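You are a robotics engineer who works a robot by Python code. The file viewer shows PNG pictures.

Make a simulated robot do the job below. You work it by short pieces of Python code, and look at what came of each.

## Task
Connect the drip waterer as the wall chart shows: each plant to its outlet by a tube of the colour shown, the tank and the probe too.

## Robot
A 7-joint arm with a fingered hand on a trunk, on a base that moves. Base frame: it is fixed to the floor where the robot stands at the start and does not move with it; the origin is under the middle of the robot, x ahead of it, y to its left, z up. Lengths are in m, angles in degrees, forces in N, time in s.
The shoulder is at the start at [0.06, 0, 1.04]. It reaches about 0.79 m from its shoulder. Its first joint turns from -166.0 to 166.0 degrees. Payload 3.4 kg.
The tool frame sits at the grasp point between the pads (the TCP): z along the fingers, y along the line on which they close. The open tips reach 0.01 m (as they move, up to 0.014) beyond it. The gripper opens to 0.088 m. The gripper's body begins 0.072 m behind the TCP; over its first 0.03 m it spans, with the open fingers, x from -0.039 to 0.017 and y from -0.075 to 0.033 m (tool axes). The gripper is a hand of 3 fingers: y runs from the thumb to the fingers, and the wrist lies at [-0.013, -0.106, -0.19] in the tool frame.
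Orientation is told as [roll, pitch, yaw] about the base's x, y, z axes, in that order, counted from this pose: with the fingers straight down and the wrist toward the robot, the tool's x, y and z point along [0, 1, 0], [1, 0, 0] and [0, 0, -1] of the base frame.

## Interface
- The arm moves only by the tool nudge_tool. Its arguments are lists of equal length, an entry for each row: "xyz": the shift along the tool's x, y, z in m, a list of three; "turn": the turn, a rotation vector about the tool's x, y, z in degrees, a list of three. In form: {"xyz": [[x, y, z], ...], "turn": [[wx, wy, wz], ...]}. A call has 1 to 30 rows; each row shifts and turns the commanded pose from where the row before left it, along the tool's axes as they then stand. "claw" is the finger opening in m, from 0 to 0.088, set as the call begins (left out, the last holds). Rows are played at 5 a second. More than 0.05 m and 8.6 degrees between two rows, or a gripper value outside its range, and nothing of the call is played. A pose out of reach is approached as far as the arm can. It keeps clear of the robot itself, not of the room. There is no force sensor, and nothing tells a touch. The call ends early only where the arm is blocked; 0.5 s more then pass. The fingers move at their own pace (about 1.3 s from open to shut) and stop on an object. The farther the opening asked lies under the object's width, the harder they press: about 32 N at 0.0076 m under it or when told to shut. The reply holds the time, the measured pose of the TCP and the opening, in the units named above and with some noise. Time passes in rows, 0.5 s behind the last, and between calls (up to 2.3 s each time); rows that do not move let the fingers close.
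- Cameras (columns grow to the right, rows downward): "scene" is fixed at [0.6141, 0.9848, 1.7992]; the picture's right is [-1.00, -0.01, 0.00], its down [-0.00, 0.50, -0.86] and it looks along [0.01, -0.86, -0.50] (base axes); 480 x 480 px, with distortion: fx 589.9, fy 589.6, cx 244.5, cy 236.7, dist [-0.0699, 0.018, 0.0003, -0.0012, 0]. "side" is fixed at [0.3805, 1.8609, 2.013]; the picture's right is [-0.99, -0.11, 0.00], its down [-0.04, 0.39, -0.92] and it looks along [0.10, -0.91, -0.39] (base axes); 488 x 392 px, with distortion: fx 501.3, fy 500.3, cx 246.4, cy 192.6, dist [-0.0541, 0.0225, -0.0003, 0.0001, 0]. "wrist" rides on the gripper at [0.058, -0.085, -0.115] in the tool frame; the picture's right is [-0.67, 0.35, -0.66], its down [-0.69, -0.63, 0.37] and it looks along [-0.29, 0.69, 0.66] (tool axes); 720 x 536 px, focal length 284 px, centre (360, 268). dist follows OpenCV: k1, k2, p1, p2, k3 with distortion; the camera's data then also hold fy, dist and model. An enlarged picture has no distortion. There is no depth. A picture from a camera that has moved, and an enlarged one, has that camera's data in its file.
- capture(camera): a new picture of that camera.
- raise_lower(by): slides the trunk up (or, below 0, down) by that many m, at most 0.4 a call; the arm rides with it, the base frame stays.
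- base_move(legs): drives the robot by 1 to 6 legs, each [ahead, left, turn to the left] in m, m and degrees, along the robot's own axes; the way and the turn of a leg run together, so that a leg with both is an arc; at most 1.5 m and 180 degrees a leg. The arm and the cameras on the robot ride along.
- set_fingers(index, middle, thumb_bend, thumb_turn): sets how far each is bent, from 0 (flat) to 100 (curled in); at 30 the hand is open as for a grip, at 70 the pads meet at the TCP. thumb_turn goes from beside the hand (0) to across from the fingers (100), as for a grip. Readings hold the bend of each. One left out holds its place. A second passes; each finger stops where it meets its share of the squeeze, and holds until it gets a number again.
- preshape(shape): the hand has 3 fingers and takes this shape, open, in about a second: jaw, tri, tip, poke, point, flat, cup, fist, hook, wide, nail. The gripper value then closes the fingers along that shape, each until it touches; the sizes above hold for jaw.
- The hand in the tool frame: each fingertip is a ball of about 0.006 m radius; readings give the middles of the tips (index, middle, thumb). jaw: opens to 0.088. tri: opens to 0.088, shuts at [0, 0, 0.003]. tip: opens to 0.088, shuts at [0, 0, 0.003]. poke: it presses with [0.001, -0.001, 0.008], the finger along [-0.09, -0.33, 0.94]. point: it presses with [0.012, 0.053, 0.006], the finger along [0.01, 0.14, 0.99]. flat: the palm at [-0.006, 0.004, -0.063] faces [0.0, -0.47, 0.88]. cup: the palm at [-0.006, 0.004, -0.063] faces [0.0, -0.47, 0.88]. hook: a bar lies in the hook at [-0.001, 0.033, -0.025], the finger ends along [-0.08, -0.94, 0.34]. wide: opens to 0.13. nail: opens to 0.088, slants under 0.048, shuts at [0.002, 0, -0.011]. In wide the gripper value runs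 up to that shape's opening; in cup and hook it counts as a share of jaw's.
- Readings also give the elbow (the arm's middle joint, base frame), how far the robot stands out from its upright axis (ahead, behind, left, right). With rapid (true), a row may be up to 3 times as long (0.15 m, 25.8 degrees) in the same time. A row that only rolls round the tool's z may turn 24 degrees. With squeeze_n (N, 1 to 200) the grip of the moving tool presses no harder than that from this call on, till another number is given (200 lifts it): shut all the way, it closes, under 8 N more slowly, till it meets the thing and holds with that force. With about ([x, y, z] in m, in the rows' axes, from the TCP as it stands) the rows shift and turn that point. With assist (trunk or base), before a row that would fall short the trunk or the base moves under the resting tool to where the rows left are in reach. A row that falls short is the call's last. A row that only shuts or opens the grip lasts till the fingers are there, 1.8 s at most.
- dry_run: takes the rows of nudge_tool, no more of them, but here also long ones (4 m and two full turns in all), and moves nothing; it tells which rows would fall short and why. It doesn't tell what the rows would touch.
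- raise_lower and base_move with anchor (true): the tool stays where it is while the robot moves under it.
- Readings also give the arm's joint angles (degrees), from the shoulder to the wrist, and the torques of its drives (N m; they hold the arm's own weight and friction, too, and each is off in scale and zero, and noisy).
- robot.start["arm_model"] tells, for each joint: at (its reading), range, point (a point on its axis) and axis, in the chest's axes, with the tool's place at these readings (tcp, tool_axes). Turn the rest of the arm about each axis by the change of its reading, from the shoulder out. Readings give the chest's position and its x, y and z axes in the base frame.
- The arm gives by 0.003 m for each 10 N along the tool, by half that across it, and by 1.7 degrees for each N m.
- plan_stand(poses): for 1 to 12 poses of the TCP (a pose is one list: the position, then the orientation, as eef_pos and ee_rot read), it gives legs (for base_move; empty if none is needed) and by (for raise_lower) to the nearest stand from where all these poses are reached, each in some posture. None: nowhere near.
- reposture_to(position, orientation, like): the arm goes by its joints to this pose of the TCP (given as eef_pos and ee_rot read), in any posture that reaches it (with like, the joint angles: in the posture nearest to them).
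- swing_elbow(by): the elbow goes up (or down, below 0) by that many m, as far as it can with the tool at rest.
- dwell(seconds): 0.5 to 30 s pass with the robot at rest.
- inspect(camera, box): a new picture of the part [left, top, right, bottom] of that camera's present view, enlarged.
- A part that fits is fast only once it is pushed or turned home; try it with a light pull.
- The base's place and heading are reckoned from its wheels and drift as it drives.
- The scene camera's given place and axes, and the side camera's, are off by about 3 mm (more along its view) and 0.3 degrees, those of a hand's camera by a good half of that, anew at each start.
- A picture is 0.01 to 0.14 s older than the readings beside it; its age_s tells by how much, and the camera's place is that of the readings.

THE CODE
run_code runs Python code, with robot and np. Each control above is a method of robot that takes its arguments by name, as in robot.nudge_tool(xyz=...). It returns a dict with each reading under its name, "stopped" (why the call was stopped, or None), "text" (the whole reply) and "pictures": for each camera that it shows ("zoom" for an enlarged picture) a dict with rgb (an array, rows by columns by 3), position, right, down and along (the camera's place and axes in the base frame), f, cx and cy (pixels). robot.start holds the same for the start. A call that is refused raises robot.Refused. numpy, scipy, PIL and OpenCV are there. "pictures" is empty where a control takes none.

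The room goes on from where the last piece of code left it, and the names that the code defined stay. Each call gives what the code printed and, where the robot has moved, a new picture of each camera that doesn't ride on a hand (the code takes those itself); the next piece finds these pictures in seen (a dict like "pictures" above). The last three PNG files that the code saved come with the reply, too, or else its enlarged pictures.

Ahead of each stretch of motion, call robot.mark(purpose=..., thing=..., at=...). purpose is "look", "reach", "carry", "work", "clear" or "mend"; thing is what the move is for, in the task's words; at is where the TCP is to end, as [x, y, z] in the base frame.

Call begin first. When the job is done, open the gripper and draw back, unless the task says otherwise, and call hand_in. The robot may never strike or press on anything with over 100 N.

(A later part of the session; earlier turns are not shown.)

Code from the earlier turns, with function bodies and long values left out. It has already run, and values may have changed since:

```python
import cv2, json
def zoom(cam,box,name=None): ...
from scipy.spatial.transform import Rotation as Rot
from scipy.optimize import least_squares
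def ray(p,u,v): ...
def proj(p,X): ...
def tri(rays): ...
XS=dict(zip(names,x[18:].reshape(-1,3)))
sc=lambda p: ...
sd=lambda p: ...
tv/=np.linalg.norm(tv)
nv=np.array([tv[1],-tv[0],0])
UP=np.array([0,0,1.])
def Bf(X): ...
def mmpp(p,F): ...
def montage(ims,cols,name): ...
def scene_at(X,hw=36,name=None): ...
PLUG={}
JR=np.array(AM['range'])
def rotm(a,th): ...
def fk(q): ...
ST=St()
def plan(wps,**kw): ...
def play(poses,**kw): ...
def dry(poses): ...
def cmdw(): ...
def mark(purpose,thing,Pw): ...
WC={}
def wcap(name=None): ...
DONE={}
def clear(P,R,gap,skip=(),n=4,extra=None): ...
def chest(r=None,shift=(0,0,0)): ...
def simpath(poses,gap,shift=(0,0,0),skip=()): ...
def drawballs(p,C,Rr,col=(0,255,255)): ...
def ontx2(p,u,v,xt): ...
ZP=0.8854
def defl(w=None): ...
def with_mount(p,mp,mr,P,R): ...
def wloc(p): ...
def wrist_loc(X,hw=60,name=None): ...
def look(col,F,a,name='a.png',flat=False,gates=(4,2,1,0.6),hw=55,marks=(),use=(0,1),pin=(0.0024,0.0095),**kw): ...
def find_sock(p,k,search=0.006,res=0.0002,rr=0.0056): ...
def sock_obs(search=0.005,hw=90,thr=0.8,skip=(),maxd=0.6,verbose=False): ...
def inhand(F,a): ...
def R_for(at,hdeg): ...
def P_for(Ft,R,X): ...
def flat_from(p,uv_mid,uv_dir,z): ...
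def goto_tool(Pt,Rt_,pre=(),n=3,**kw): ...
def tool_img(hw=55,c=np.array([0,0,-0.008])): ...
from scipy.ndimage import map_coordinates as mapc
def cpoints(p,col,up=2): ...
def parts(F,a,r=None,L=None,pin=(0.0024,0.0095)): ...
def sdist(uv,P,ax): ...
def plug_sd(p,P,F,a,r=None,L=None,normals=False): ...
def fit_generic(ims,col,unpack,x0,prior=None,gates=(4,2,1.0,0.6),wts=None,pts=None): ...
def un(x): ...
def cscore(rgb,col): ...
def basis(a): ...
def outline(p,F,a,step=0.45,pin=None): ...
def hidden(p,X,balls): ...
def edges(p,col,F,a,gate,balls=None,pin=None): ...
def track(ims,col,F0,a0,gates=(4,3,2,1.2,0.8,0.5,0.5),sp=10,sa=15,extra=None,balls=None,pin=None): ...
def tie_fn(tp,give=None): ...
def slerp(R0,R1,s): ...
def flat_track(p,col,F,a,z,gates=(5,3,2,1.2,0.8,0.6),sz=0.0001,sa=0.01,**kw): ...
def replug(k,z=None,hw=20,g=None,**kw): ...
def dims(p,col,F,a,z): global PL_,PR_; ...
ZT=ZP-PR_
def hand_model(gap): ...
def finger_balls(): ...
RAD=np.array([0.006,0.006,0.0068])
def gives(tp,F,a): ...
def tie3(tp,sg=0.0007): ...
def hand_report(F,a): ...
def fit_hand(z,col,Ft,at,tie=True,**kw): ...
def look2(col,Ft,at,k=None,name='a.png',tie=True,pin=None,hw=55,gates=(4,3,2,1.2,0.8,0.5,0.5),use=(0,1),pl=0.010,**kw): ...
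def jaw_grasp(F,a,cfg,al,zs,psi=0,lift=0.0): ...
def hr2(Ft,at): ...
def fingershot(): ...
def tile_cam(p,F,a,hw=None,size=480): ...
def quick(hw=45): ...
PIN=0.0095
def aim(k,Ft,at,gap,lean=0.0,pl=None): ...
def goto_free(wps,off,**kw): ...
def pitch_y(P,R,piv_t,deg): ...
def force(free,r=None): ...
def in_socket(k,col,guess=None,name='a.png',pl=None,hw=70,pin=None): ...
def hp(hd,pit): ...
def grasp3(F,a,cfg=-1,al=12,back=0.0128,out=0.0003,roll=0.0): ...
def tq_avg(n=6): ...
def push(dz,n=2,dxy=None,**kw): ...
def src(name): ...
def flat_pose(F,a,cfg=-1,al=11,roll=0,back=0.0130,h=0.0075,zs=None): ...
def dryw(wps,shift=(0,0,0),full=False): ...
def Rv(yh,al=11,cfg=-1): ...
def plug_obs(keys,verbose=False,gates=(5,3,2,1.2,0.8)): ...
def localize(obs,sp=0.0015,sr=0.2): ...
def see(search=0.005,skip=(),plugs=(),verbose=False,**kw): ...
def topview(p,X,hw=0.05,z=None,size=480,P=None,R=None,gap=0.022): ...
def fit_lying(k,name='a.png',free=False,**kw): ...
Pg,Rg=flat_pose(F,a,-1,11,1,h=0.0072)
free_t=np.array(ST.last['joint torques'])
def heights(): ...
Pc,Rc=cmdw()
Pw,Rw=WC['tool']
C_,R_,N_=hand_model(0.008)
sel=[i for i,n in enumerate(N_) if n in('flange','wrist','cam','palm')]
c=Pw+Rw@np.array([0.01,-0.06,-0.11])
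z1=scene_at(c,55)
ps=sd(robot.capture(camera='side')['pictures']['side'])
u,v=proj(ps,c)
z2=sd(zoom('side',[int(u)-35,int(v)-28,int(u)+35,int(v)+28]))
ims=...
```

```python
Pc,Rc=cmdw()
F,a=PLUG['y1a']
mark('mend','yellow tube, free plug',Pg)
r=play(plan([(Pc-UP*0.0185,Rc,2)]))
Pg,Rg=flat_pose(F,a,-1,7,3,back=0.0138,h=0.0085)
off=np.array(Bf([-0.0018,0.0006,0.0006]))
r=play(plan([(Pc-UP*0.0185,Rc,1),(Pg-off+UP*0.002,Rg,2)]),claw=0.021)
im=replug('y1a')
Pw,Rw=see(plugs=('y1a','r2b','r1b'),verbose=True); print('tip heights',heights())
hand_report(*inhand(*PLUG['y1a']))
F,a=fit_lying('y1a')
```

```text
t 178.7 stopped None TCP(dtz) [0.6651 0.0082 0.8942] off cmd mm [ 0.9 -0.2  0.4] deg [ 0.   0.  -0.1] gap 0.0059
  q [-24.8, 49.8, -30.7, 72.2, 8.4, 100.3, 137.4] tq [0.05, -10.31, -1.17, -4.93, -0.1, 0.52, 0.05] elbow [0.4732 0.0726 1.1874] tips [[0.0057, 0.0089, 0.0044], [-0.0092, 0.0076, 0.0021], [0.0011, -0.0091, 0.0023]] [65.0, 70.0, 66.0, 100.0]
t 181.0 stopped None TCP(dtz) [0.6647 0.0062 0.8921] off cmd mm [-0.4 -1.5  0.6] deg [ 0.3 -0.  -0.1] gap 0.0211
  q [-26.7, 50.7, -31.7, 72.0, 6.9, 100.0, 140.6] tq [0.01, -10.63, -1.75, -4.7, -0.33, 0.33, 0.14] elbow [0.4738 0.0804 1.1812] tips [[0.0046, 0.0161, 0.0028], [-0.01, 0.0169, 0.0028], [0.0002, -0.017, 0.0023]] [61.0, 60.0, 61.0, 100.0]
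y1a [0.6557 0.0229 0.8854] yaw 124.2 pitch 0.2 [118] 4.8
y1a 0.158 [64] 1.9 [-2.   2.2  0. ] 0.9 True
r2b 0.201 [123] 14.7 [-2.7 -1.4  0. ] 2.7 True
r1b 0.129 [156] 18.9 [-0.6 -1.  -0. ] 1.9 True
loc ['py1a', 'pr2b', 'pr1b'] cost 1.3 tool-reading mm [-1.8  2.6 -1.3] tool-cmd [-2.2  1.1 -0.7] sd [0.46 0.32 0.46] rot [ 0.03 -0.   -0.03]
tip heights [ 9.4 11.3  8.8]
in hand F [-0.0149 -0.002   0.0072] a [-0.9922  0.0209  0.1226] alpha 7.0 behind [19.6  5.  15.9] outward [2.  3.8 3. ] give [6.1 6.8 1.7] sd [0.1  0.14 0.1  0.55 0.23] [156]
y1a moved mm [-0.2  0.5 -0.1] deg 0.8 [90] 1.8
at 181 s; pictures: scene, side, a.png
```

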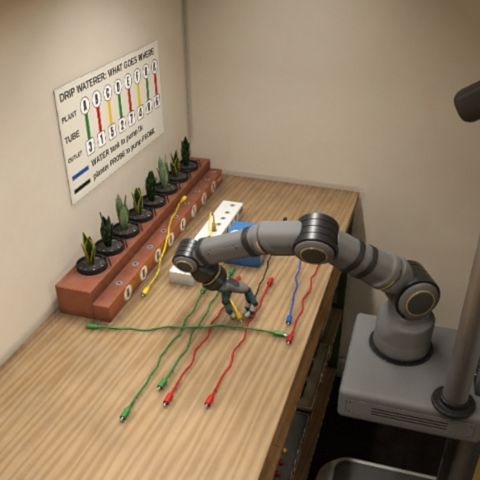

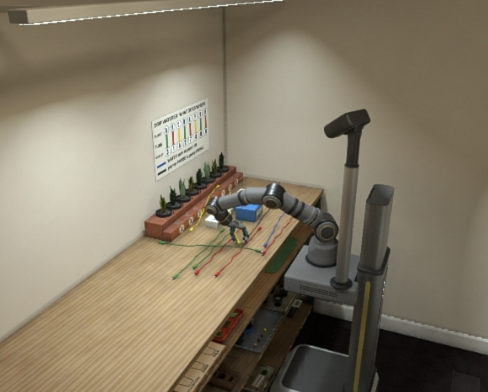

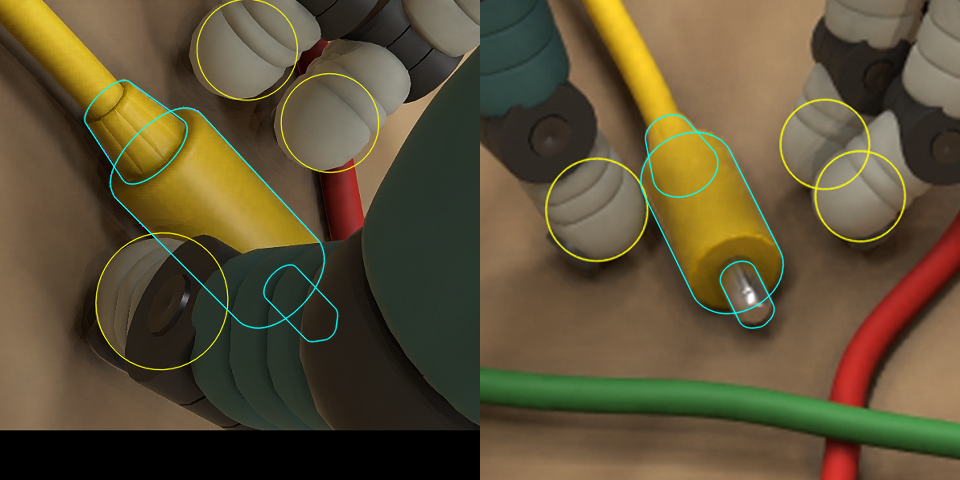

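```python
PLUG['y1a']=(F,a)
Pw,Rw=WC['tool']; Ft,at=inhand(F,a); free_t=np.array(ST.last['joint torques'])
yh=Rw[:,1]*[1,1,0]
d=yh*(Ft[1]-at[1]*0.013)-a*0.0008
r=push(0.0034,n=2,dxy=d)
print('force',force(free_t))
Pw,Rw=see(plugs=('y1a','r2b','r1b'),verbose=True); print('tip heights',heights())
hand_report(*inhand(*PLUG['y1a']))
z=scene_at(PLUG['y1a'][0]-0.012*PLUG['y1a'][1],12,'b.png')
```

```text
t 182.3 stopped None TCP(dtz) [0.6661 0.009  0.8894] off cmd mm [-1.3  0.8  1.3] deg [ 0.1 -0.2 -0.3] gap 0.0219
  q [-26.5, 51.3, -31.6, 71.2, 7.1, 100.2, 140.7] tq [0.15, -8.54, -0.79, -3.55, 0.11, -0.63, 0.03] elbow [0.4771 0.0786 1.1805] tips [[0.0046, 0.0161, 0.0028], [-0.01, 0.0169, 0.0028], [-0.0013, -0.0157, 0.0013]] [61.0, 60.0, 60.0, 100.0]
force [-0.5  0.   6.6]
y1a 0.158 [97] 6.0 [-1.2  1.   0. ] 0.4 True
r2b 0.202 [133] 31.8 [-1.7 -0.5  0. ] 2.2 True
r1b 0.13 [158] 21.9 [-0.4 -0.5 -0. ] 0.9 True
loc ['py1a', 'pr2b', 'pr1b'] cost 0.5 tool-reading mm [-1.   0.6  0.8] tool-cmd [-2.4  1.3  2. ] sd [0.47 0.32 0.46] rot [-0.02  0.    0.02]
tip heights [ 8.7 10.5  9.4]
in hand F [-0.016   0.0003  0.0069] a [-0.9911  0.0261  0.1304] alpha 7.5 behind [20.6  6.1 15.7] outward [1.3 3.2 3.6] give [3.9 4.5 2.7] sd [0.11 0.14 0.1  0.52 0.23] [158]
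at 182 s; pictures: scene, side, b.png
```

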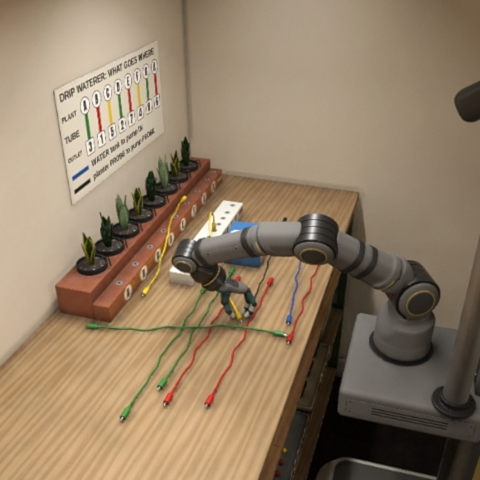

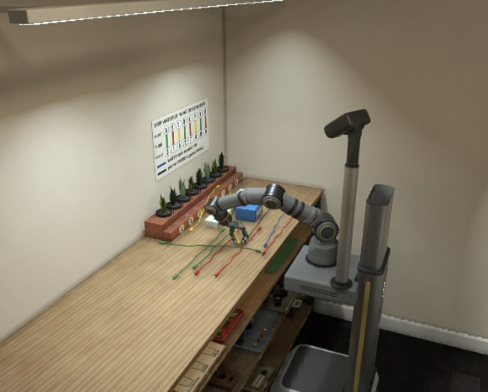

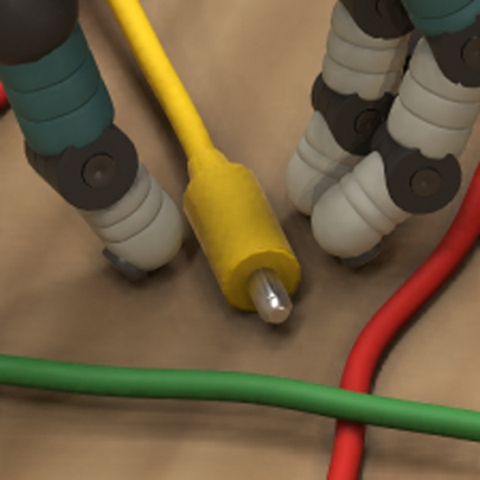

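```python
Pc,Rc=cmdw(); a=PLUG['y1a'][1]
def roll_about(P,R,piv_t,axis,deg):
    M=rotm(axis,np.radians(deg)); X=P+R@np.array(piv_t); return X+M@(P-X),M@R
s=np.sign(np.cross(a,Rc[:,1])[2])
P1,R1=roll_about(Pc,Rc,[0,-0.016,0.003],a,-2*s); print(np.round(R1[2],3),np.round(Rc[2],3))
P1=P1+UP*0.001
r=play(plan([(P1,R1,1)]))
r=play(plan([(P1,R1,3)]),claw=0.0,squeeze_n=20)
print('force',force(free_t))
Pw,Rw=see(plugs=('y1a','r2b','r1b'),verbose=True); print('tip heights',heights())
z=scene_at(PLUG['y1a'][0]-0.012*PLUG['y1a'][1],12,'b.png')
Ft,at=look2('y',np.array([-0.016,0,0.0065]),np.array([-0.991,0,0.13]),None,tie=True,pl=PIN,sp=3,sa=8)
```

```text
[-0.123  0.017 -0.992] [-0.122  0.052 -0.991]
t 183.4 stopped None TCP(dtz) [0.6659 0.0084 0.8896] off cmd mm [-1.5  0.2  1. ] deg [ 0.   0.1 -0.2] gap 0.0227
  q [-26.7, 49.7, -31.7, 73.3, 7.5, 98.1, 140.5] tq [0.13, -8.7, -0.74, -4.34, 0.14, -1.23, 0.1] elbow [0.4731 0.0794 1.1835] tips [[0.0046, 0.0161, 0.0028], [-0.01, 0.0169, 0.0028], [0.0006, -0.0182, 0.0021]] [61.0, 60.0, 59.0, 100.0]
t 185.0 stopped None TCP(dtz) [0.6665 0.0076 0.8897] off cmd mm [-0.8 -0.6  1.1] deg [-0.2  0.4 -0.3] gap 0.0067
  q [-26.7, 49.8, -31.7, 73.2, 7.4, 98.3, 140.6] tq [0.16, -8.41, -0.67, -4.27, 0.2, -0.89, -0.01] elbow [0.4731 0.0794 1.1835] tips [[0.0061, 0.0085, 0.0025], [-0.0095, 0.0094, 0.0036], [-0.0001, -0.01, 0.0014]] [67.0, 67.0, 66.0, 100.0]
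force [-2.7 -0.2  7.4]
y1a 0.158 [30] 0.7 [0.3 4.3 0. ] 3.0 False
r2b 0.2 [127] 32.4 [0.4 3.5 0. ] 1.5 True
r1b 0.13 [155] 27.3 [ 0.9  3.5 -0.1] 0.4 True
loc ['pr2b', 'pr1b'] cost 1.3 tool-reading mm [-2.   1.5  1.1] tool-cmd [-2.8  0.9  2.2] sd [0.79 0.71 0.79] rot [-0.03 -0.   -0.  ]
tip heights [ 8.8  9.7 10.3]
in hand F [-0.0164 -0.001   0.0071] a [-0.9902 -0.0036  0.1361] alpha 7.8 behind [22.9  7.3 16.8] outward [1.5 2.5 3.4] give [-2.9 -1.8 -3.7] sd [0.11 0.14 0.12 1.36 0.25] [46, 55]
  F [0.656  0.0239 0.8857] a [-0.5417  0.8398 -0.0157]
at 185 s; pictures: scene, side, b.png, a.png
```

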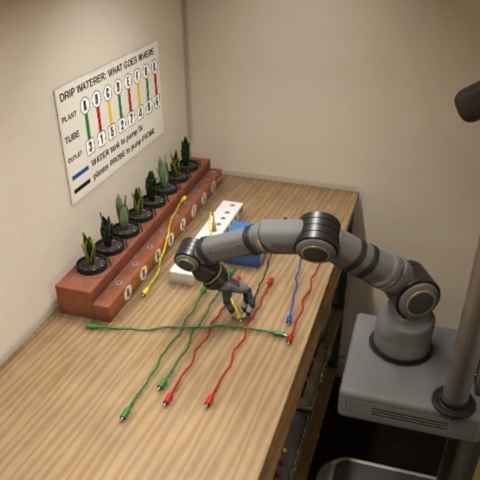

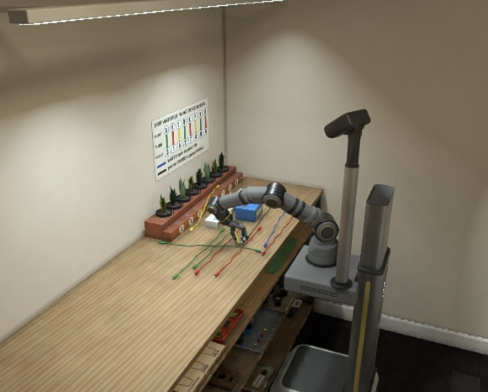

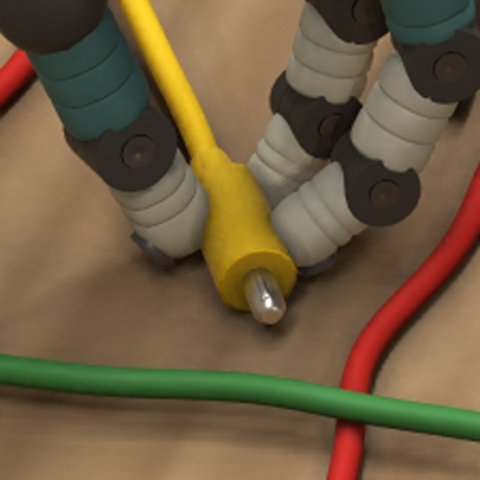

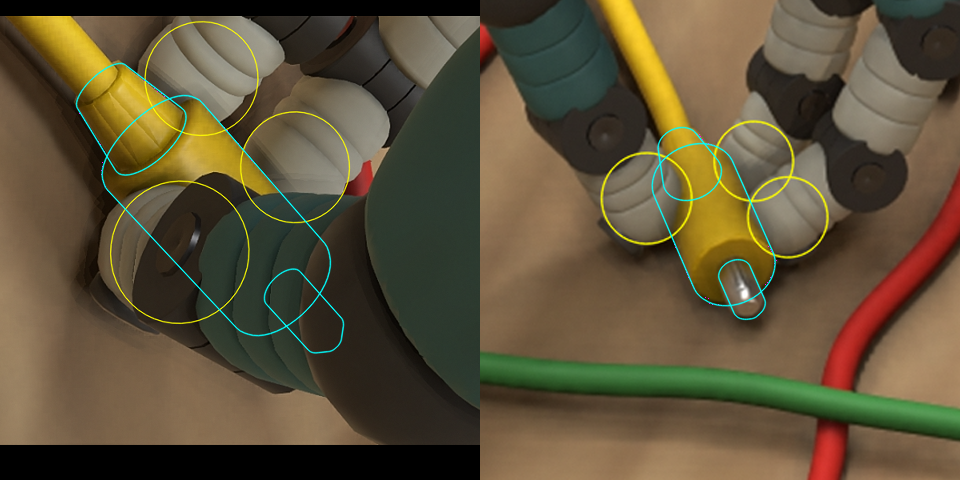

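```python
Pc,Rc=cmdw()
mark('carry','yellow tube plug to socket C',XS['C']+UP*0.016)
r=play(plan([(Pc+UP*0.005,Rc,1),(Pc+UP*0.03,Rc,2)]))
Pw,Rw=see(plugs=('r2b','r1b','g2b'),verbose=True)
Ft,at=look2('y',Ft,at,None,tie=True,pl=PIN,sp=3,sa=8)
```

```text
t 186.4 stopped None TCP(dtz) [0.6675 0.009  0.918 ] off cmd mm [ 0.1  0.8 -0.6] deg [ 0.2  0.2 -0.2] gap 0.0077
  q [-27.0, 47.3, -32.4, 72.1, 6.5, 101.6, 140.0] tq [-0.04, -10.75, -1.72, -5.13, -0.29, 0.72, 0.05] elbow [0.4678 0.0802 1.1981] tips [[0.0048, 0.0094, 0.0032], [-0.0093, 0.0085, 0.0035], [-0.0002, -0.0112, 0.0022]] [68.0, 67.0, 66.0, 100.0]
r2b 0.217 [114] 12.4 [1.  1.5 0. ] 1.0 True
r1b 0.147 [155] 26.0 [ 1.7  1.8 -0. ] 0.7 True
loc ['pr2b', 'pr1b'] cost 1.2 tool-reading mm [-1.7  0.3 -1. ] tool-cmd [-1.6  1.2 -1.6] sd [0.78 0.69 0.88] rot [ 0.01 -0.02 -0.03]
in hand F [-0.0168 -0.0009  0.0074] a [-0.9904 -0.0015  0.1348] alpha 7.8 behind [22.   8.  17.2] outward [1.2 2.8 2.9] give [-2.1 -2.7 -2.6] sd [0.11 0.14 0.13 1.32 0.25] [50, 52]
  F [0.6568 0.0246 0.9117] a [-0.5443  0.8382 -0.0121]
at 186 s; pictures: scene, side, a.png
```

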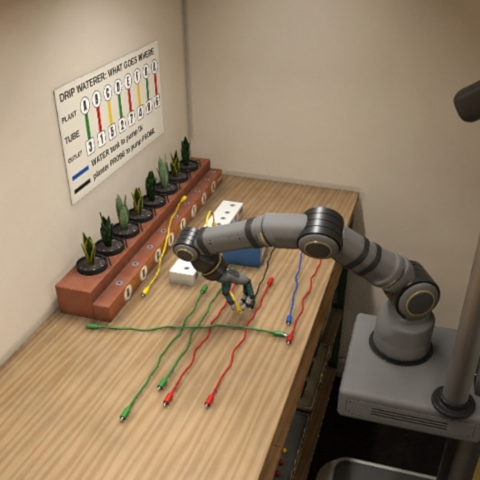

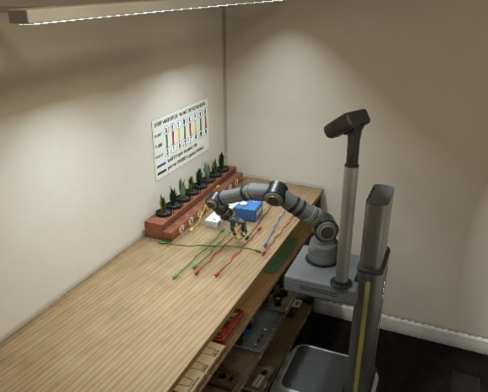

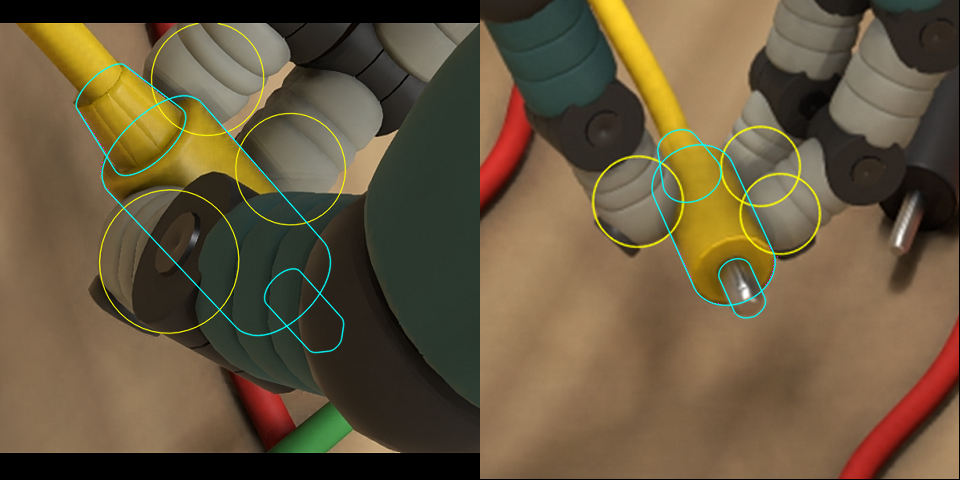

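```python
def lean_R(R,deg):
    hd=R@np.array([0.06,0.42,0.9]); hd[2]=0; hd/=np.linalg.norm(hd); return rotm(np.cross(UP,hd),np.radians(deg))@R
Pw,Rw=WC['tool']
for h in (0,10,20,28):
  for ln in (0,2.5):
    R=lean_R(R_for(at,h),ln); P=P_for(Ft,R,XS['C']); Ph=P+UP*(PIN+0.004)
    wps=[(Pw+UP*0.06+nv*0.05-tv*0.02,slerp(Rw,R,0.22)),(Ph+UP*0.05-nv*0.06+tv*0.03,slerp(Rw,R,0.8)),(Ph+UP*0.015,R),(Ph,R)]
    poses=plan(wps); print(h,ln,clear(P,R,0.008,n=3),simpath(poses,0.008),dry(poses))
```

```text
0 0 [('flange-pump', -4.7), ('mid-ledge', 1.4), ('mtip-ledge', 2.1)] (16, [('flange-pump', 8.8), ('mid-ledge', 14.9), ('wrist-pump', 15.3), ('mtip-ledge', 15.6), ('ttip-pots', 19.4)], [-28, 96, -87, 63, 8, 2, 172], 0.0001) every row is in reach
0 2.5 [('flange-pump', 1.4), ('mid-ledge', 1.4), ('mtip-ledge', 2.0)] (15, [('mid-ledge', 14.9), ('flange-pump', 14.9), ('mtip-ledge', 15.5), ('ttip-box', 16.7), ('ttip-pots', 19.0)], [-27, 92, -81, 63, 0, 2, 172], 0.0001) every row is in reach
10 0 [('flange-pump', -4.7), ('mid-ledge', 1.4), ('mtip-ledge', 2.1)] (16, [('flange-pump', 8.8), ('mid-ledge', 14.9), ('mtip-ledge', 15.6), ('itip-box', 15.7), ('itip-pots', 17.7)], [-26, 95, -85, 67, 5, -14, 172], 0.0001) every row is in reach
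10 2.5 [('flange-pump', 1.4), ('mid-ledge', 1.4), ('mtip-ledge', 2.0)] (16, [('itip-box', 14.7), ('mid-ledge', 14.9), ('flange-pump', 14.9), ('mtip-ledge', 15.5), ('itip-pots', 16.8)], [-25, 90, -79, 67, 0, -14, 167], 0.0001) every row is in reach
20 0 [('flange-pump', -4.7), ('mid-ledge', 1.4), ('mtip-ledge', 2.1)] (17, [('flange-pump', 8.8), ('itip-box', 13.7), ('itip-pots', 14.5), ('mid-ledge', 14.9), ('mtip-box', 16.3)], [-17, 80, -63, 67, 4, -29, 144], 0.0001) every row is in reach
20 2.5 [('flange-pump', 1.4), ('mid-ledge', 1.4), ('mtip-ledge', 2.0)] (17, [('itip-box', 12.7), ('itip-pots', 13.6), ('mtip-box', 14.8), ('flange-pump', 14.9), ('mtip-pots', 16.9)], [-14, 74, -55, 67, -1, -27, 139], 0.0001) every row is in reach
28 0 [('flange-pump', -4.7), ('wrist-tank', 0.8), ('mid-ledge', 1.4)] (18, [('wrist-tank', 4.1), ('flange-pump', 8.8), ('flange-tank', 9.4), ('itip-box', 12.1), ('itip-pots', 13.9)], [0, 67, -33, 64, -13, -36, 126], 0.0001) every row is in reach
28 2.5 [('flange-pump', 1.4), ('mid-ledge', 1.4), ('mtip-ledge', 2.0)] (17, [('wrist-tank', 8.5), ('itip-box', 11.2), ('itip-pots', 12.0), ('mid-box', 12.8), ('mtip-box', 14.5)], [5, 64, -23, 64, -18, -31, 120], 0.0001) every row is in reach
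at 186 s; pictures: scene, side
```

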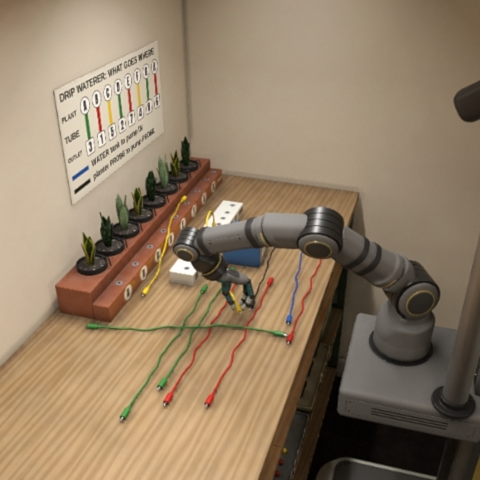

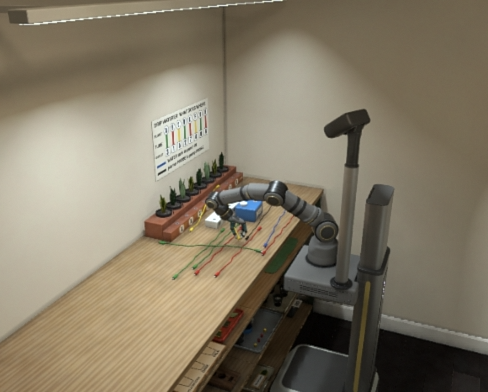

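```python
def ik3(P,R,q0,q3,it=200):
    q=np.array(q0,float); q[2]=q3; ix=[0,1,3,4,5,6]
    for _ in range(it):
        p,Rc,pts,axs=fk(q); e=np.r_[P-p,0.2*Rot.from_matrix(R@Rc.T).as_rotvec()]
        if np.linalg.norm(e)<1e-4: break
        J=np.vstack([np.cross(axs,p-pts).T,0.2*axs.T])[:,ix]
        dq=np.degrees(J.T@np.linalg.solve(J@J.T+1e-4*np.eye(6),e)); m=np.abs(dq).max()
        if m>15: dq*=15/m
        q[ix]+=dq; q=np.clip(q,JR[:,0],JR[:,1])
    return q,float(np.linalg.norm(e))
def postures(P,R,q3s=(-30,-15,0,15,30),shift=(0,0,0),q0=None):
    c,Rc=chest(shift=shift); q0=np.array(ST.last['joint angles'] if q0 is None else q0); out=[]
    for q3 in q3s:
        for s in ([0,50,0,65,0,60,-100],[0,50,0,65,0,60,100],[0,50,0,65,0,-40,0],[0,50,0,65,0,-40,100],[0,50,0,65,0,-40,-100],[0,50,0,65,100,50,-60],[0,50,0,65,-100,50,60],[0,50,0,65,-100,50,-100],[0,50,0,65,100,50,100]):
            q,e=ik3(Rc.T@(P-c),Rc.T@R,s,q3,it=60)
            if e<3e-4 and not any(np.abs(q-o).max()<3 for o in out): out.append(q)
    def cost(q): return np.abs(q-q0).max()+0.25*np.abs(q-q0).sum()+0.5*abs(q[2])+3*np.maximum(0,12-np.minimum(q-JR[:,0],JR[:,1]-q)).sum()
    return sorted(out,key=cost)
def swing(vias,Pg,Rg,q1=None,start=None,q0=None,s0=0.0,s1=1.0,n=20):
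    """waypoints: TCP through vias [(s,P)], the hand turning as the joints would from q0 to q1 (between s0 and s1)"""
    P0,R0=start or WC['tool']; c,Rc=chest(); q0=np.array(ST.last['joint angles'] if q0 is None else q0,float)
    q1=postures(Pg,Rg,q0=q0)[0] if q1 is None else np.array(q1,float)
    Rq=lambda u:Rc@fk(q0+(q1-q0)*u)[1]; E0=R0@Rq(0).T; E1=Rg@Rq(1).T
    S=[0]+[v[0] for v in vias]+[1]; PP=np.array([P0]+[v[1] for v in vias]+[Pg]); out=[]
    for s in sorted(set(np.round(np.r_[np.linspace(0,1,n+1)[1:],S[1:]],4))):
        u=np.clip((s-s0)/(s1-s0),0,1); out.append((np.array([np.interp(s,S,PP[:,i]) for i in range(3)]),slerp(E0,E1,u)@Rq(u),0.2))
    WC['q1']=np.round(q1).astype(int).tolist(); return out
def cvt(wps):
    Pc,Rc=cmdw(); Ps,Rs=WC['tool']; dR=Rc@Rs.T
    return [(w[0]+(Pc-Ps),dR@w[1])+tuple(w[2:]) for w in wps]
R=lean_R(R_for(at,18),2.0); P=P_for(Ft,R,XS['C']); Ph=P+(-(R@at))*(PIN+0.004)
for q in postures(Ph,R)[:5]: print(np.round(q))
wps=swing([(0.2,Pw+UP*0.06+nv*0.04-tv*0.015),(0.75,Ph+UP*0.06-nv*0.05+tv*0.02),(0.92,Ph+UP*0.022)],Ph,R,s1=0.9)
poses=plan(cvt(wps)+[cvt([(Ph,R,1)])[0]]); print(WC['q1'],simpath(poses,0.008),dry(poses))
```

```text
[ -3.  64. -30.  67.   8. -27. 105.]
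[  5.  61. -15.  67.  10. -28.  90.]
[ 14.  60.   0.  67.  10. -29.  77.]
[ 23.  61.  15.  67.  10. -31.  63.]
[ 32.  64.  30.  67.  10. -32.  50.]
[-3, 64, -30, 67, 8, -27, 105] (18, [('itip-box', 11.4), ('itip-pots', 12.0), ('mtip-box', 13.2), ('mtip-pots', 14.2), ('mid-box', 16.8)], [-5, 65, -34, 67, 7, -26, 110], 0.0001) every row is in reach
at 186 s; pictures: scene, side
```

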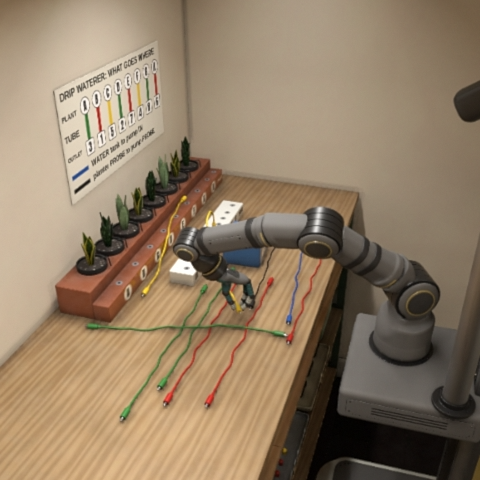

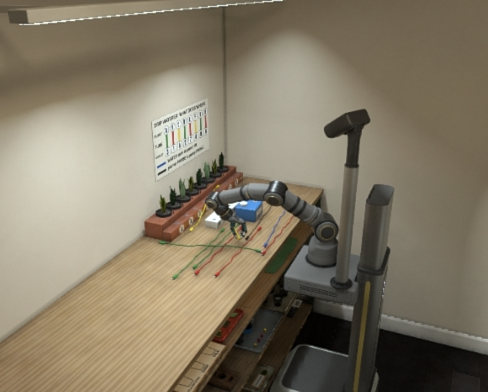

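```python
r=play(poses)
wcap('w.png'); O=sock_obs(search=0.008,skip=tuple(DONE),verbose=True)
Pw,Rw=see(search=0.008)
Ft,at=look2('y',Ft,at,'C',tie=True,pl=PIN,sp=3,sa=8)
```

```text
t 190.8 stopped None TCP(dtz) [ 0.9807 -0.1697  0.9605] off cmd mm [ 0.   0.6 -2.2] deg [ 0.1  0.2 -0.3] gap 0.0001
  q [-4.6, 65.4, -33.1, 66.3, 8.2, -26.2, 108.2] tq [0.3, -12.49, -2.09, -5.78, 0.05, -0.77, 0.04] elbow [ 0.5186 -0.0031  1.1246] tips [[0.0053, 0.0031, 0.0031], [-0.0068, 0.0001, 0.0032], [-0.0004, 0.001, 0.0004]] [71.0, 72.0, 73.0, 100.0]
C 0.165 (0.9, array([-2.1,  2.7,  0. ]), 3.16)
D 0.209 None
E 0.253 (0.92, array([-1. ,  5.4,  0. ]), 3.13)
F 0.298 (0.95, array([-0.7,  6.5,  0. ]), 2.99)
G 0.342 (0.96, array([-0.2,  7.7,  0. ]), 2.96)
H 0.386 None
loc ['C', 'E', 'F', 'G'] cost 2.1 tool-reading mm [-1.8 -1.8 -1.4] tool-cmd [-1.8 -1.2 -3.6] sd [0.33 0.28 0.33] rot [ 0.06 -0.01 -0.21]
in hand F [-0.0167 -0.0009  0.0081] a [-0.9819 -0.0186  0.1858] alpha 10.7 behind [22.6 10.7 17.5] outward [0.8 3.  4.5] give [-8.9 -9.4 -8.5] sd [3.   2.98 3.   7.31 7.54] [0, 0]
  pin tip - socket mm [ 1.04 -1.8   1.94] face - socket [ 0.96 -2.18 11.43] tilt deg [0.5 2.3]
at 191 s; pictures: scene, side, w.png, a.png
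```

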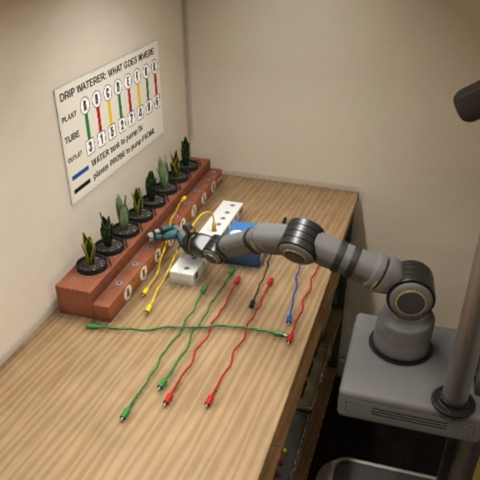

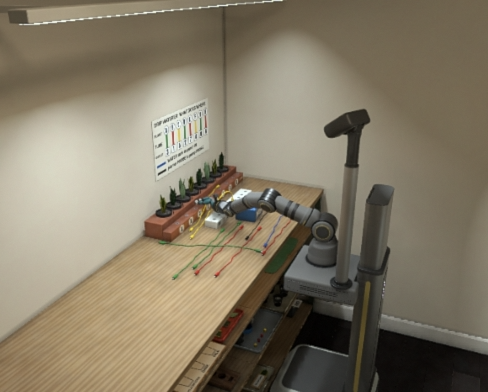

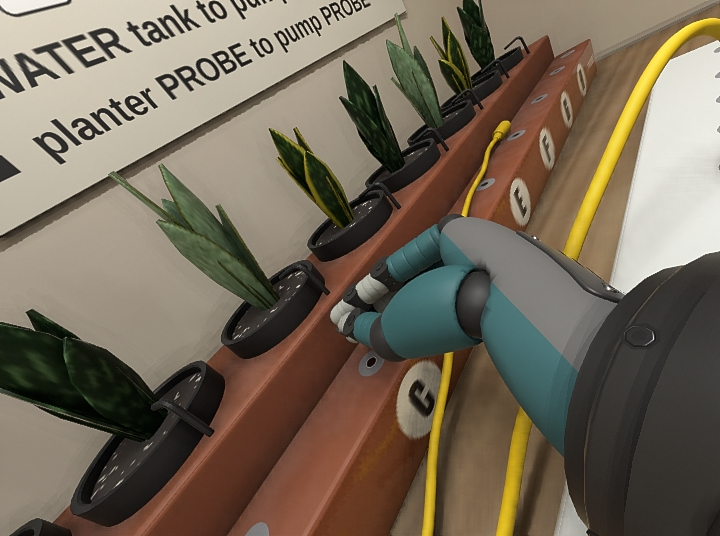

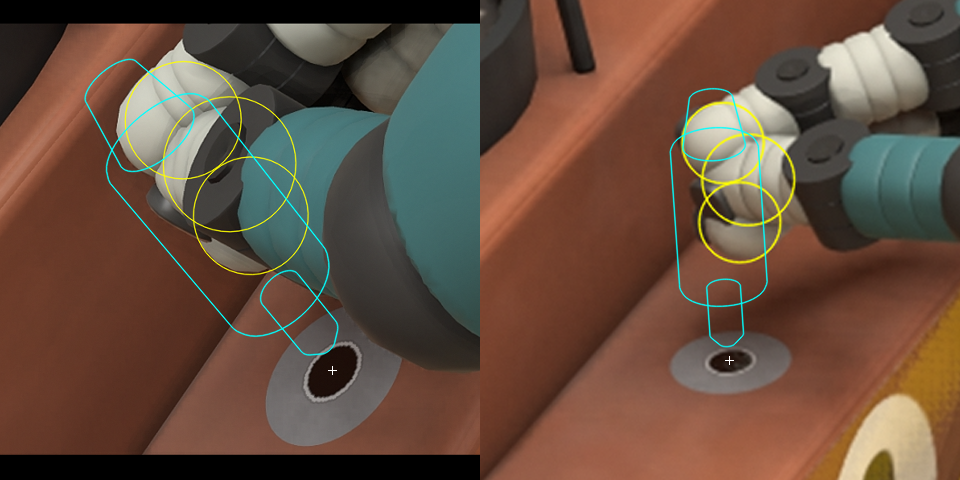

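```python
ps=sc(zoom('scene',[120,250,200,330],'b.png'))
```

```text
at 191 s; pictures: b.png
```

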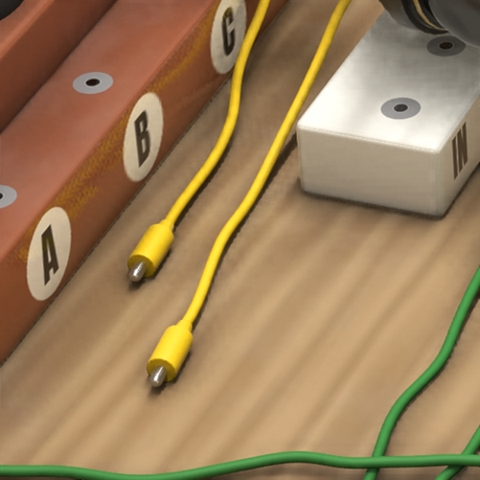

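```python
PLUG['y1a']=flat_from(ps,(169,353),(156,381),ZP)
montage([replug('y1a'),replug('y2a')],2,'a.png')
TIPS=np.array([[0.0048,0.0125,0.003],[-0.0092,0.0125,0.003],[0,-0.013,0.0024]]); HMIN=np.array([0.0077,0.0078,0.0089])
def pick_pose(F,a,cfg=-1,al=4,back=0.0128,zs=None,press=0.0):
    """jaw on a flat plug with the thumb's nail and the lower finger's nail both on the surface"""
    zs=ZT if zs is None else zs; best=None
    for roll in np.arange(-5,5.01,0.25):
        P,R=flat_pose(F,a,cfg,al,roll,back,0.008,zs); g=(P+TIPS@R.T)[:,2]-zs-HMIN
        e=abs(min(g[0],g[1])-g[2])
        if best is None or e<best[0]: best=(e,P-UP*(g.min()+press),R,roll)
    return best[1],best[2]
F,a=PLUG['y1a']; Pg,Rg=pick_pose(F,a,1,3)
print(np.round(((Pg+TIPS@Rg.T)[:,2]-ZT)*1000,1),clear(Pg,Rg,0.022,skip=('table',)))
for q in postures(Pg,Rg)[:4]: print(np.round(q))
Pw,Rw=WC['tool']
wps=swing([(0.15,Pw+UP*0.03-nv*0.02),(0.6,Bf([0.90,-0.02,1.0])),(0.88,Pg+UP*0.045)],Pg+UP*0.012,Rg,s0=0.05,s1=0.9)
poses=plan(cvt(wps+[(Pg+UP*0.012,Rg,1)])); print(WC['q1'],simpath(poses,0.022),dry(poses))
```

```text
y1a [0.8905 0.0614 0.8854] yaw 96.5 pitch -0.0 [119] 9.5
y2a [ 0.9307 -0.0041  0.8853] yaw 93.8 pitch -0.4 [108] 3.4
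[8.6 7.8 8.9] [('mid-ledge', 20.2), ('index-ledge', 32.2), ('mtip-ledge', 44.6), ('itip-ledge', 46.1)]
[ -2.  50.   0.  65.  11.  28. -11.]
[  7.  51.  15.  65. -10.  28.   1.]
[ 15.  54.  30.  65. -31.  30.  12.]
[-11.  51. -15.  65.  30.  30. -22.]
[-2, 49, 0, 65, 10, 30, -11] (18, [('mtip-table', 17.0), ('itip-pots', 17.8), ('mid-ledge', 18.3), ('mtip-box', 19.2), ('mtip-pots', 20.2)], [18, 55, 37, 63, -38, 34, 15], 0.0001) every row is in reach
at 191 s; pictures: scene, side, a.png
```

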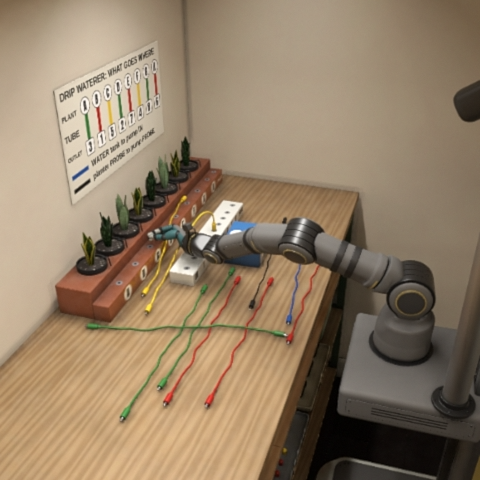

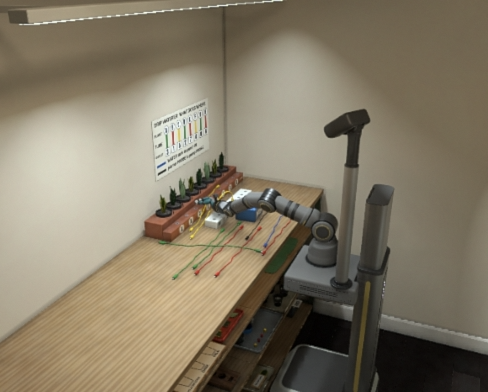

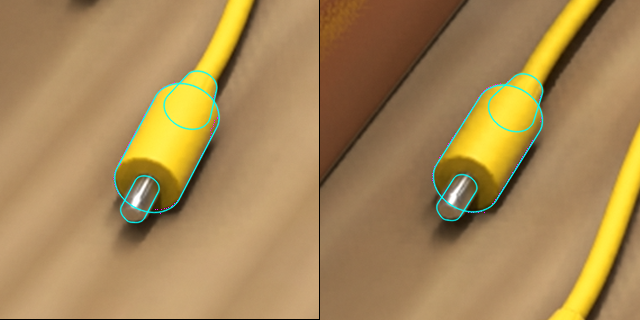

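```python
mark('mend','yellow tube, dropped plug',Pg)
r=play(poses,claw=0.021)
Pw,Rw=see(plugs=('y1a','y2a'),verbose=True); print('tip heights',heights())
F,a=fit_lying('y1a')
```

```text
t 194.9 stopped None TCP(dtz) [0.8931 0.0508 0.9043] off cmd mm [-0.4 -0.9 -1.5] deg [-0.2  0.  -0.1] gap 0.0184
  q [17.0, 54.6, 35.0, 63.1, -35.7, 33.7, 14.0] tq [-0.02, -11.52, 2.36, -6.64, 0.0, -0.37, 0.1] elbow [ 0.4947 -0.0485  1.1689] tips [[0.005, 0.0161, 0.0039], [-0.0091, 0.0177, 0.0051], [-0.0008, -0.0169, 0.0027]] [60.0, 60.0, 62.0, 100.0]
y1a 0.164 [80] 4.0 [-0.  -0.8  0. ] 0.2 True
y2a 0.203 [32] 9.4 [ 5.1 -4.5  0. ] 19.9 False
loc ['py1a'] cost 0.0 tool-reading mm [ 0.2 -0.2 -0.5] tool-cmd [-0.2 -1.1 -2. ] sd [0.74 0.71 1.23] rot [ 0. -0. -0.]
tip heights [21.3 19.4 22.2]
y1a moved mm [-0.1  0.1  0.1] deg 0.3 [83] 3.6
at 195 s; pictures: scene, side, a.png
```

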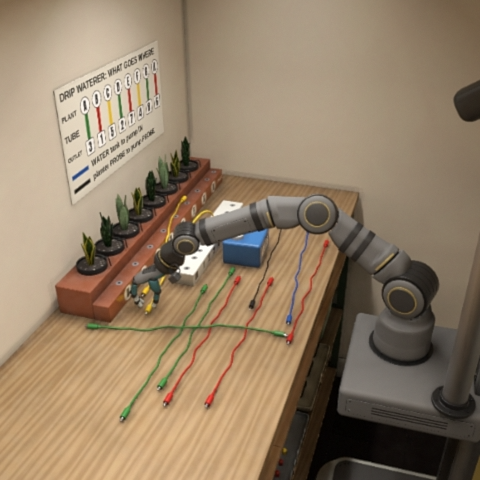

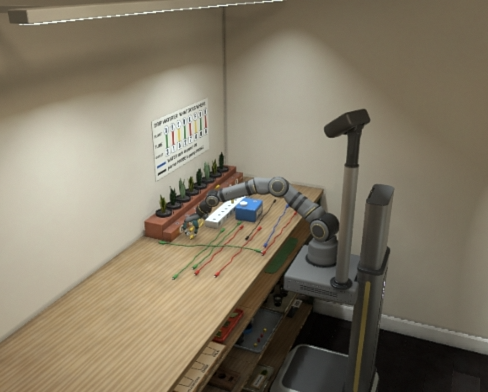

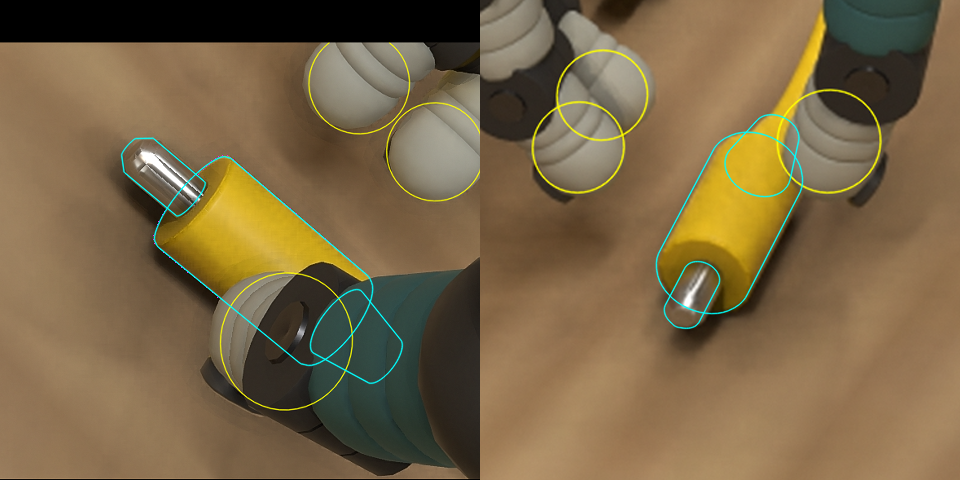

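```python
PLUG['y1a']=(F,a); Pg,Rg=pick_pose(F,a,1,3)
free_t=np.array(ST.last['joint torques'])
r=goto_tool(Pg-UP*0.0012,Rg,n=2.5)
print('force',force(free_t))
Pw,Rw=see(plugs=('y1a',)); print('tip heights',heights()); hand_report(*inhand(F,a))
z=scene_at(F-0.012*a,12,'b.png')
```

```text
t 195.9 stopped None TCP(dtz) [0.8915 0.0516 0.8911] off cmd mm [-0.3 -0.1  0.1] deg [-0.3 -0.  -0.1] gap 0.0186
  q [16.7, 55.2, 34.0, 64.4, -36.1, 31.6, 14.8] tq [-0.14, -10.67, 2.09, -4.8, -0.07, -0.18, 0.13] elbow [ 0.4962 -0.0495  1.1655] tips [[0.005, 0.0161, 0.0039], [-0.0093, 0.0172, 0.0032], [-0.0008, -0.0169, 0.0027]] [60.0, 60.0, 62.0, 100.0]
force [3.6 0.  0.9]
loc ['py1a'] cost 0.0 tool-reading mm [-0.2 -0.5 -0.6] tool-cmd [-0.4 -0.6 -0.5] sd [0.78 0.74 1.18] rot [ 0. -0.  0.]
tip heights [7.9 7.9 8.9]
in hand F [0.0102 0.0002 0.0055] a [0.9988 0.0011 0.0498] alpha 2.9 behind [ 5.2 19.5 11.1] outward [1.4 1.3 2.3] give [3.4 4.6 4. ] sd [0.08 0.09 0.1  0.81 1.09] [90]
at 196 s; pictures: scene, side, b.png
```

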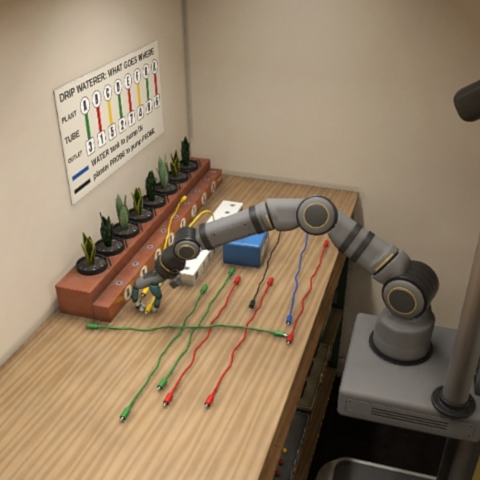

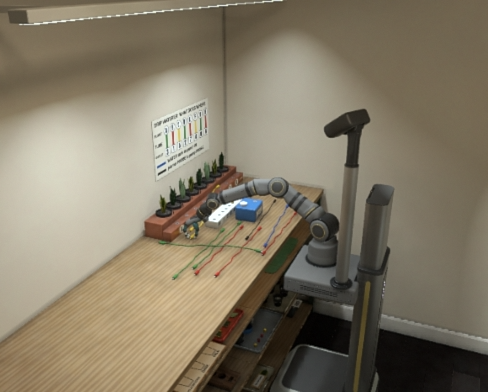

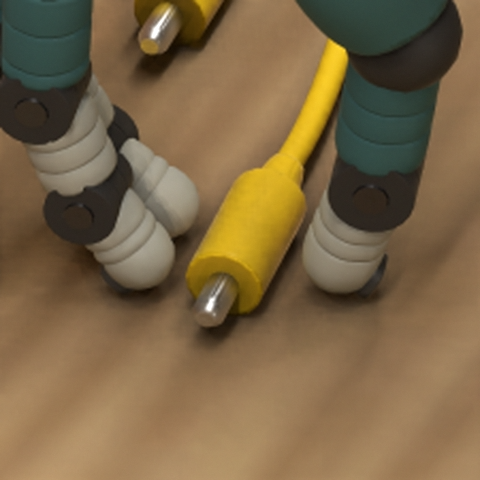

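```python
def ball_fit(p,X,r,angs,g=1.5):
    im=cv2.GaussianBlur(np.asarray(p['rgb']).astype(np.float32),(0,0),1.0); c=proj(p,X); mm=mmpp(p,X); rp=r*1000/mm
    th=np.radians(angs); N=np.c_[np.cos(th),np.sin(th)]
    for gg in (g,0.8,0.5):
        ts=np.arange(-gg/mm,gg/mm,0.5); U=c+rp*N
        smp=lambda k,t:mapc(im[...,k],[U[:,None,1]+t[None]*N[:,None,1],U[:,None,0]+t[None]*N[:,None,0]],order=1,mode='nearest')
        G=sum((smp(k,ts+1)-smp(k,ts-1))**2 for k in range(3)); E=U+ts[G.argmax(1)][:,None]*N
        so=least_squares(lambda x:np.r_[(np.linalg.norm(E-x[:2],axis=1)-x[2])*mm/0.1,(x[2]*mm-r*1000)/0.1],np.r_[c,rp],loss='cauchy'); c,rp=so.x[:2],so.x[2]
    return c,rp*mm,E
Pw,Rw=WC['tool']; tp=Pw+np.array(ST.last['fingertips'])@Rw.T
sz=scene_at(F-0.012*a,12); wz=wrist_loc(F-0.012*a,60)
As=[np.arange(-20,130,6),np.arange(-60,80,6),np.arange(50,200,6)]; Aw=[np.arange(60,230,6),np.arange(40,200,6),np.arange(170,270,6)]
i1,i2=np.asarray(sz['rgb']).copy(),np.asarray(wz['rgb']).copy()
for i in range(3):
    c1,r1,E1=ball_fit(sz,tp[i],RAD[i],As[i]); c2,r2,E2=ball_fit(wz,tp[i],RAD[i],Aw[i])
    X,res=tri([ray(sz,*c1),ray(wz,*c2)])
    print(i,'r',round(r1,2),round(r2,2),'height',round((X[2]-ZT)*1000,1),'vs reading mm (tool)',np.round(Rw.T@(X-tp[i])*1000,1),'miss',np.round(np.array(res)*1000,2))
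    for im,c,E,rr,p in((i1,c1,E1,r1,sz),(i2,c2,E2,r2,wz)):
        cv2.circle(im,tuple(int(v*16) for v in c),int(rr/mmpp(p,tp[i])*16),(0,255,255),1,cv2.LINE_AA,4)
        for e in E: cv2.circle(im,tuple(int(round(v)) for v in e),0,(255,0,255),-1)
montage([i1,i2[28:508,120:600]],2,'a.png')
```

```text
0 r 5.91 5.68 height 7.9 vs reading mm (tool) [ 1.  -0.5  0. ] miss [0.14 0.14]
1 r 6.06 5.75 height 7.0 vs reading mm (tool) [ 0.3 -0.5  1. ] miss [0.11 0.11]
2 r 6.39 6.78 height 7.8 vs reading mm (tool) [ 0.9 -0.1  1.1] miss [0.11 0.11]
at 196 s; pictures: a.png
```

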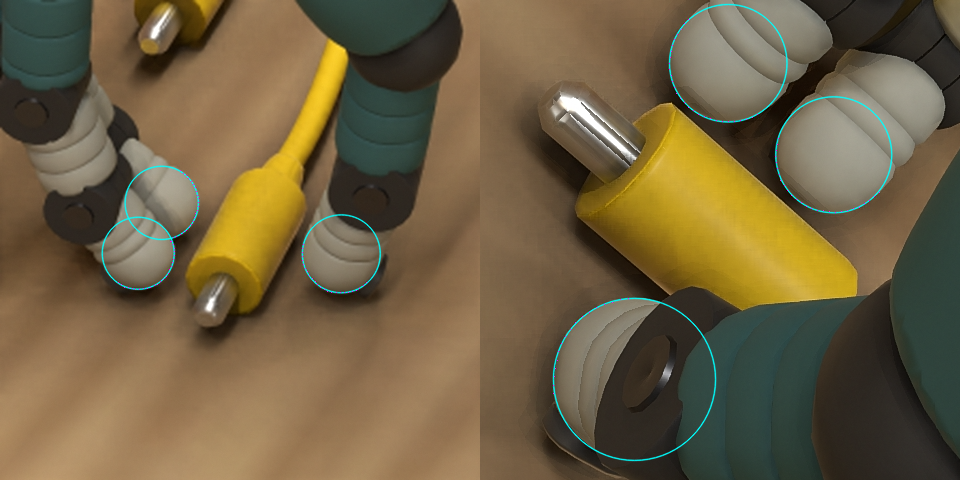

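```python
def balls3(X,As,Aw,name='a.png'):
    Pw,Rw=WC['tool']; tp=Pw+np.array(ST.last['fingertips'])@Rw.T
    sz=scene_at(X,12); wz=wrist_loc(X,60); i1,i2=np.asarray(sz['rgb']).copy(),np.asarray(wz['rgb']).copy(); out=[]
    for i in range(3):
        c1,r1,E1=ball_fit(sz,tp[i],(0.0059,0.0059,0.0066)[i],As[i]); c2,r2,E2=ball_fit(wz,tp[i],(0.0058,0.0058,0.0066)[i],Aw[i])
        Y,res=tri([ray(sz,*c1),ray(wz,*c2)]); out.append(Y)
        print(i,'r',round(r1,2),round(r2,2),'height',round((Y[2]-ZT)*1000,1),'tool',np.round(Rw.T@(Y-Pw)*1000,1),'miss',np.round(np.array(res)*1000,2))
        for im,c,E,rr,p in((i1,c1,E1,r1,sz),(i2,c2,E2,r2,wz)):
            cv2.circle(im,tuple(int(v*16) for v in c),int(rr/mmpp(p,tp[i])*16),(0,255,255),1,cv2.LINE_AA,4)
    montage([i1,i2[28:508,120:600]],2,name); return np.array(out)
r=push(0.0017,n=1)
print('force',force(free_t))
Pw,Rw=see(plugs=('y1a',)); print('tip heights',heights())
B3=balls3(F-0.012*a,As,Aw)
```

```text
t 196.6 stopped None TCP(dtz) [0.8917 0.0518 0.8908] off cmd mm [-0.1  0.   1.5] deg [-0.4 -0.  -0.1] gap 0.0194
  q [16.6, 55.2, 33.9, 64.4, -36.2, 31.5, 14.9] tq [-0.25, -9.32, 2.18, -4.54, 0.03, 0.08, 0.08] elbow [ 0.4962 -0.0495  1.1655] tips [[0.005, 0.0161, 0.0039], [-0.0093, 0.0165, 0.003], [-0.0008, -0.0169, 0.0027]] [60.0, 61.0, 61.0, 100.0]
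force [ 2.2 -0.5  3.2]
loc ['py1a'] cost 0.0 tool-reading mm [-0.3 -0.5 -0.7] tool-cmd [-0.4 -0.5  0.8] sd [0.78 0.75 1.17] rot [ 0. -0.  0.]
tip heights [7.5 7.7 8.5]
0 r 5.86 5.69 height 7.2 tool [ 5.9 15.8  4.2] miss [0.07 0.07]
1 r 6.03 5.76 height 6.6 tool [-9.1 16.6  4.2] miss [0.05 0.05]
2 r 6.53 6.59 height 7.6 tool [  0.4 -17.3   3.6] miss [0.15 0.15]
at 197 s; pictures: scene, side, a.png
```

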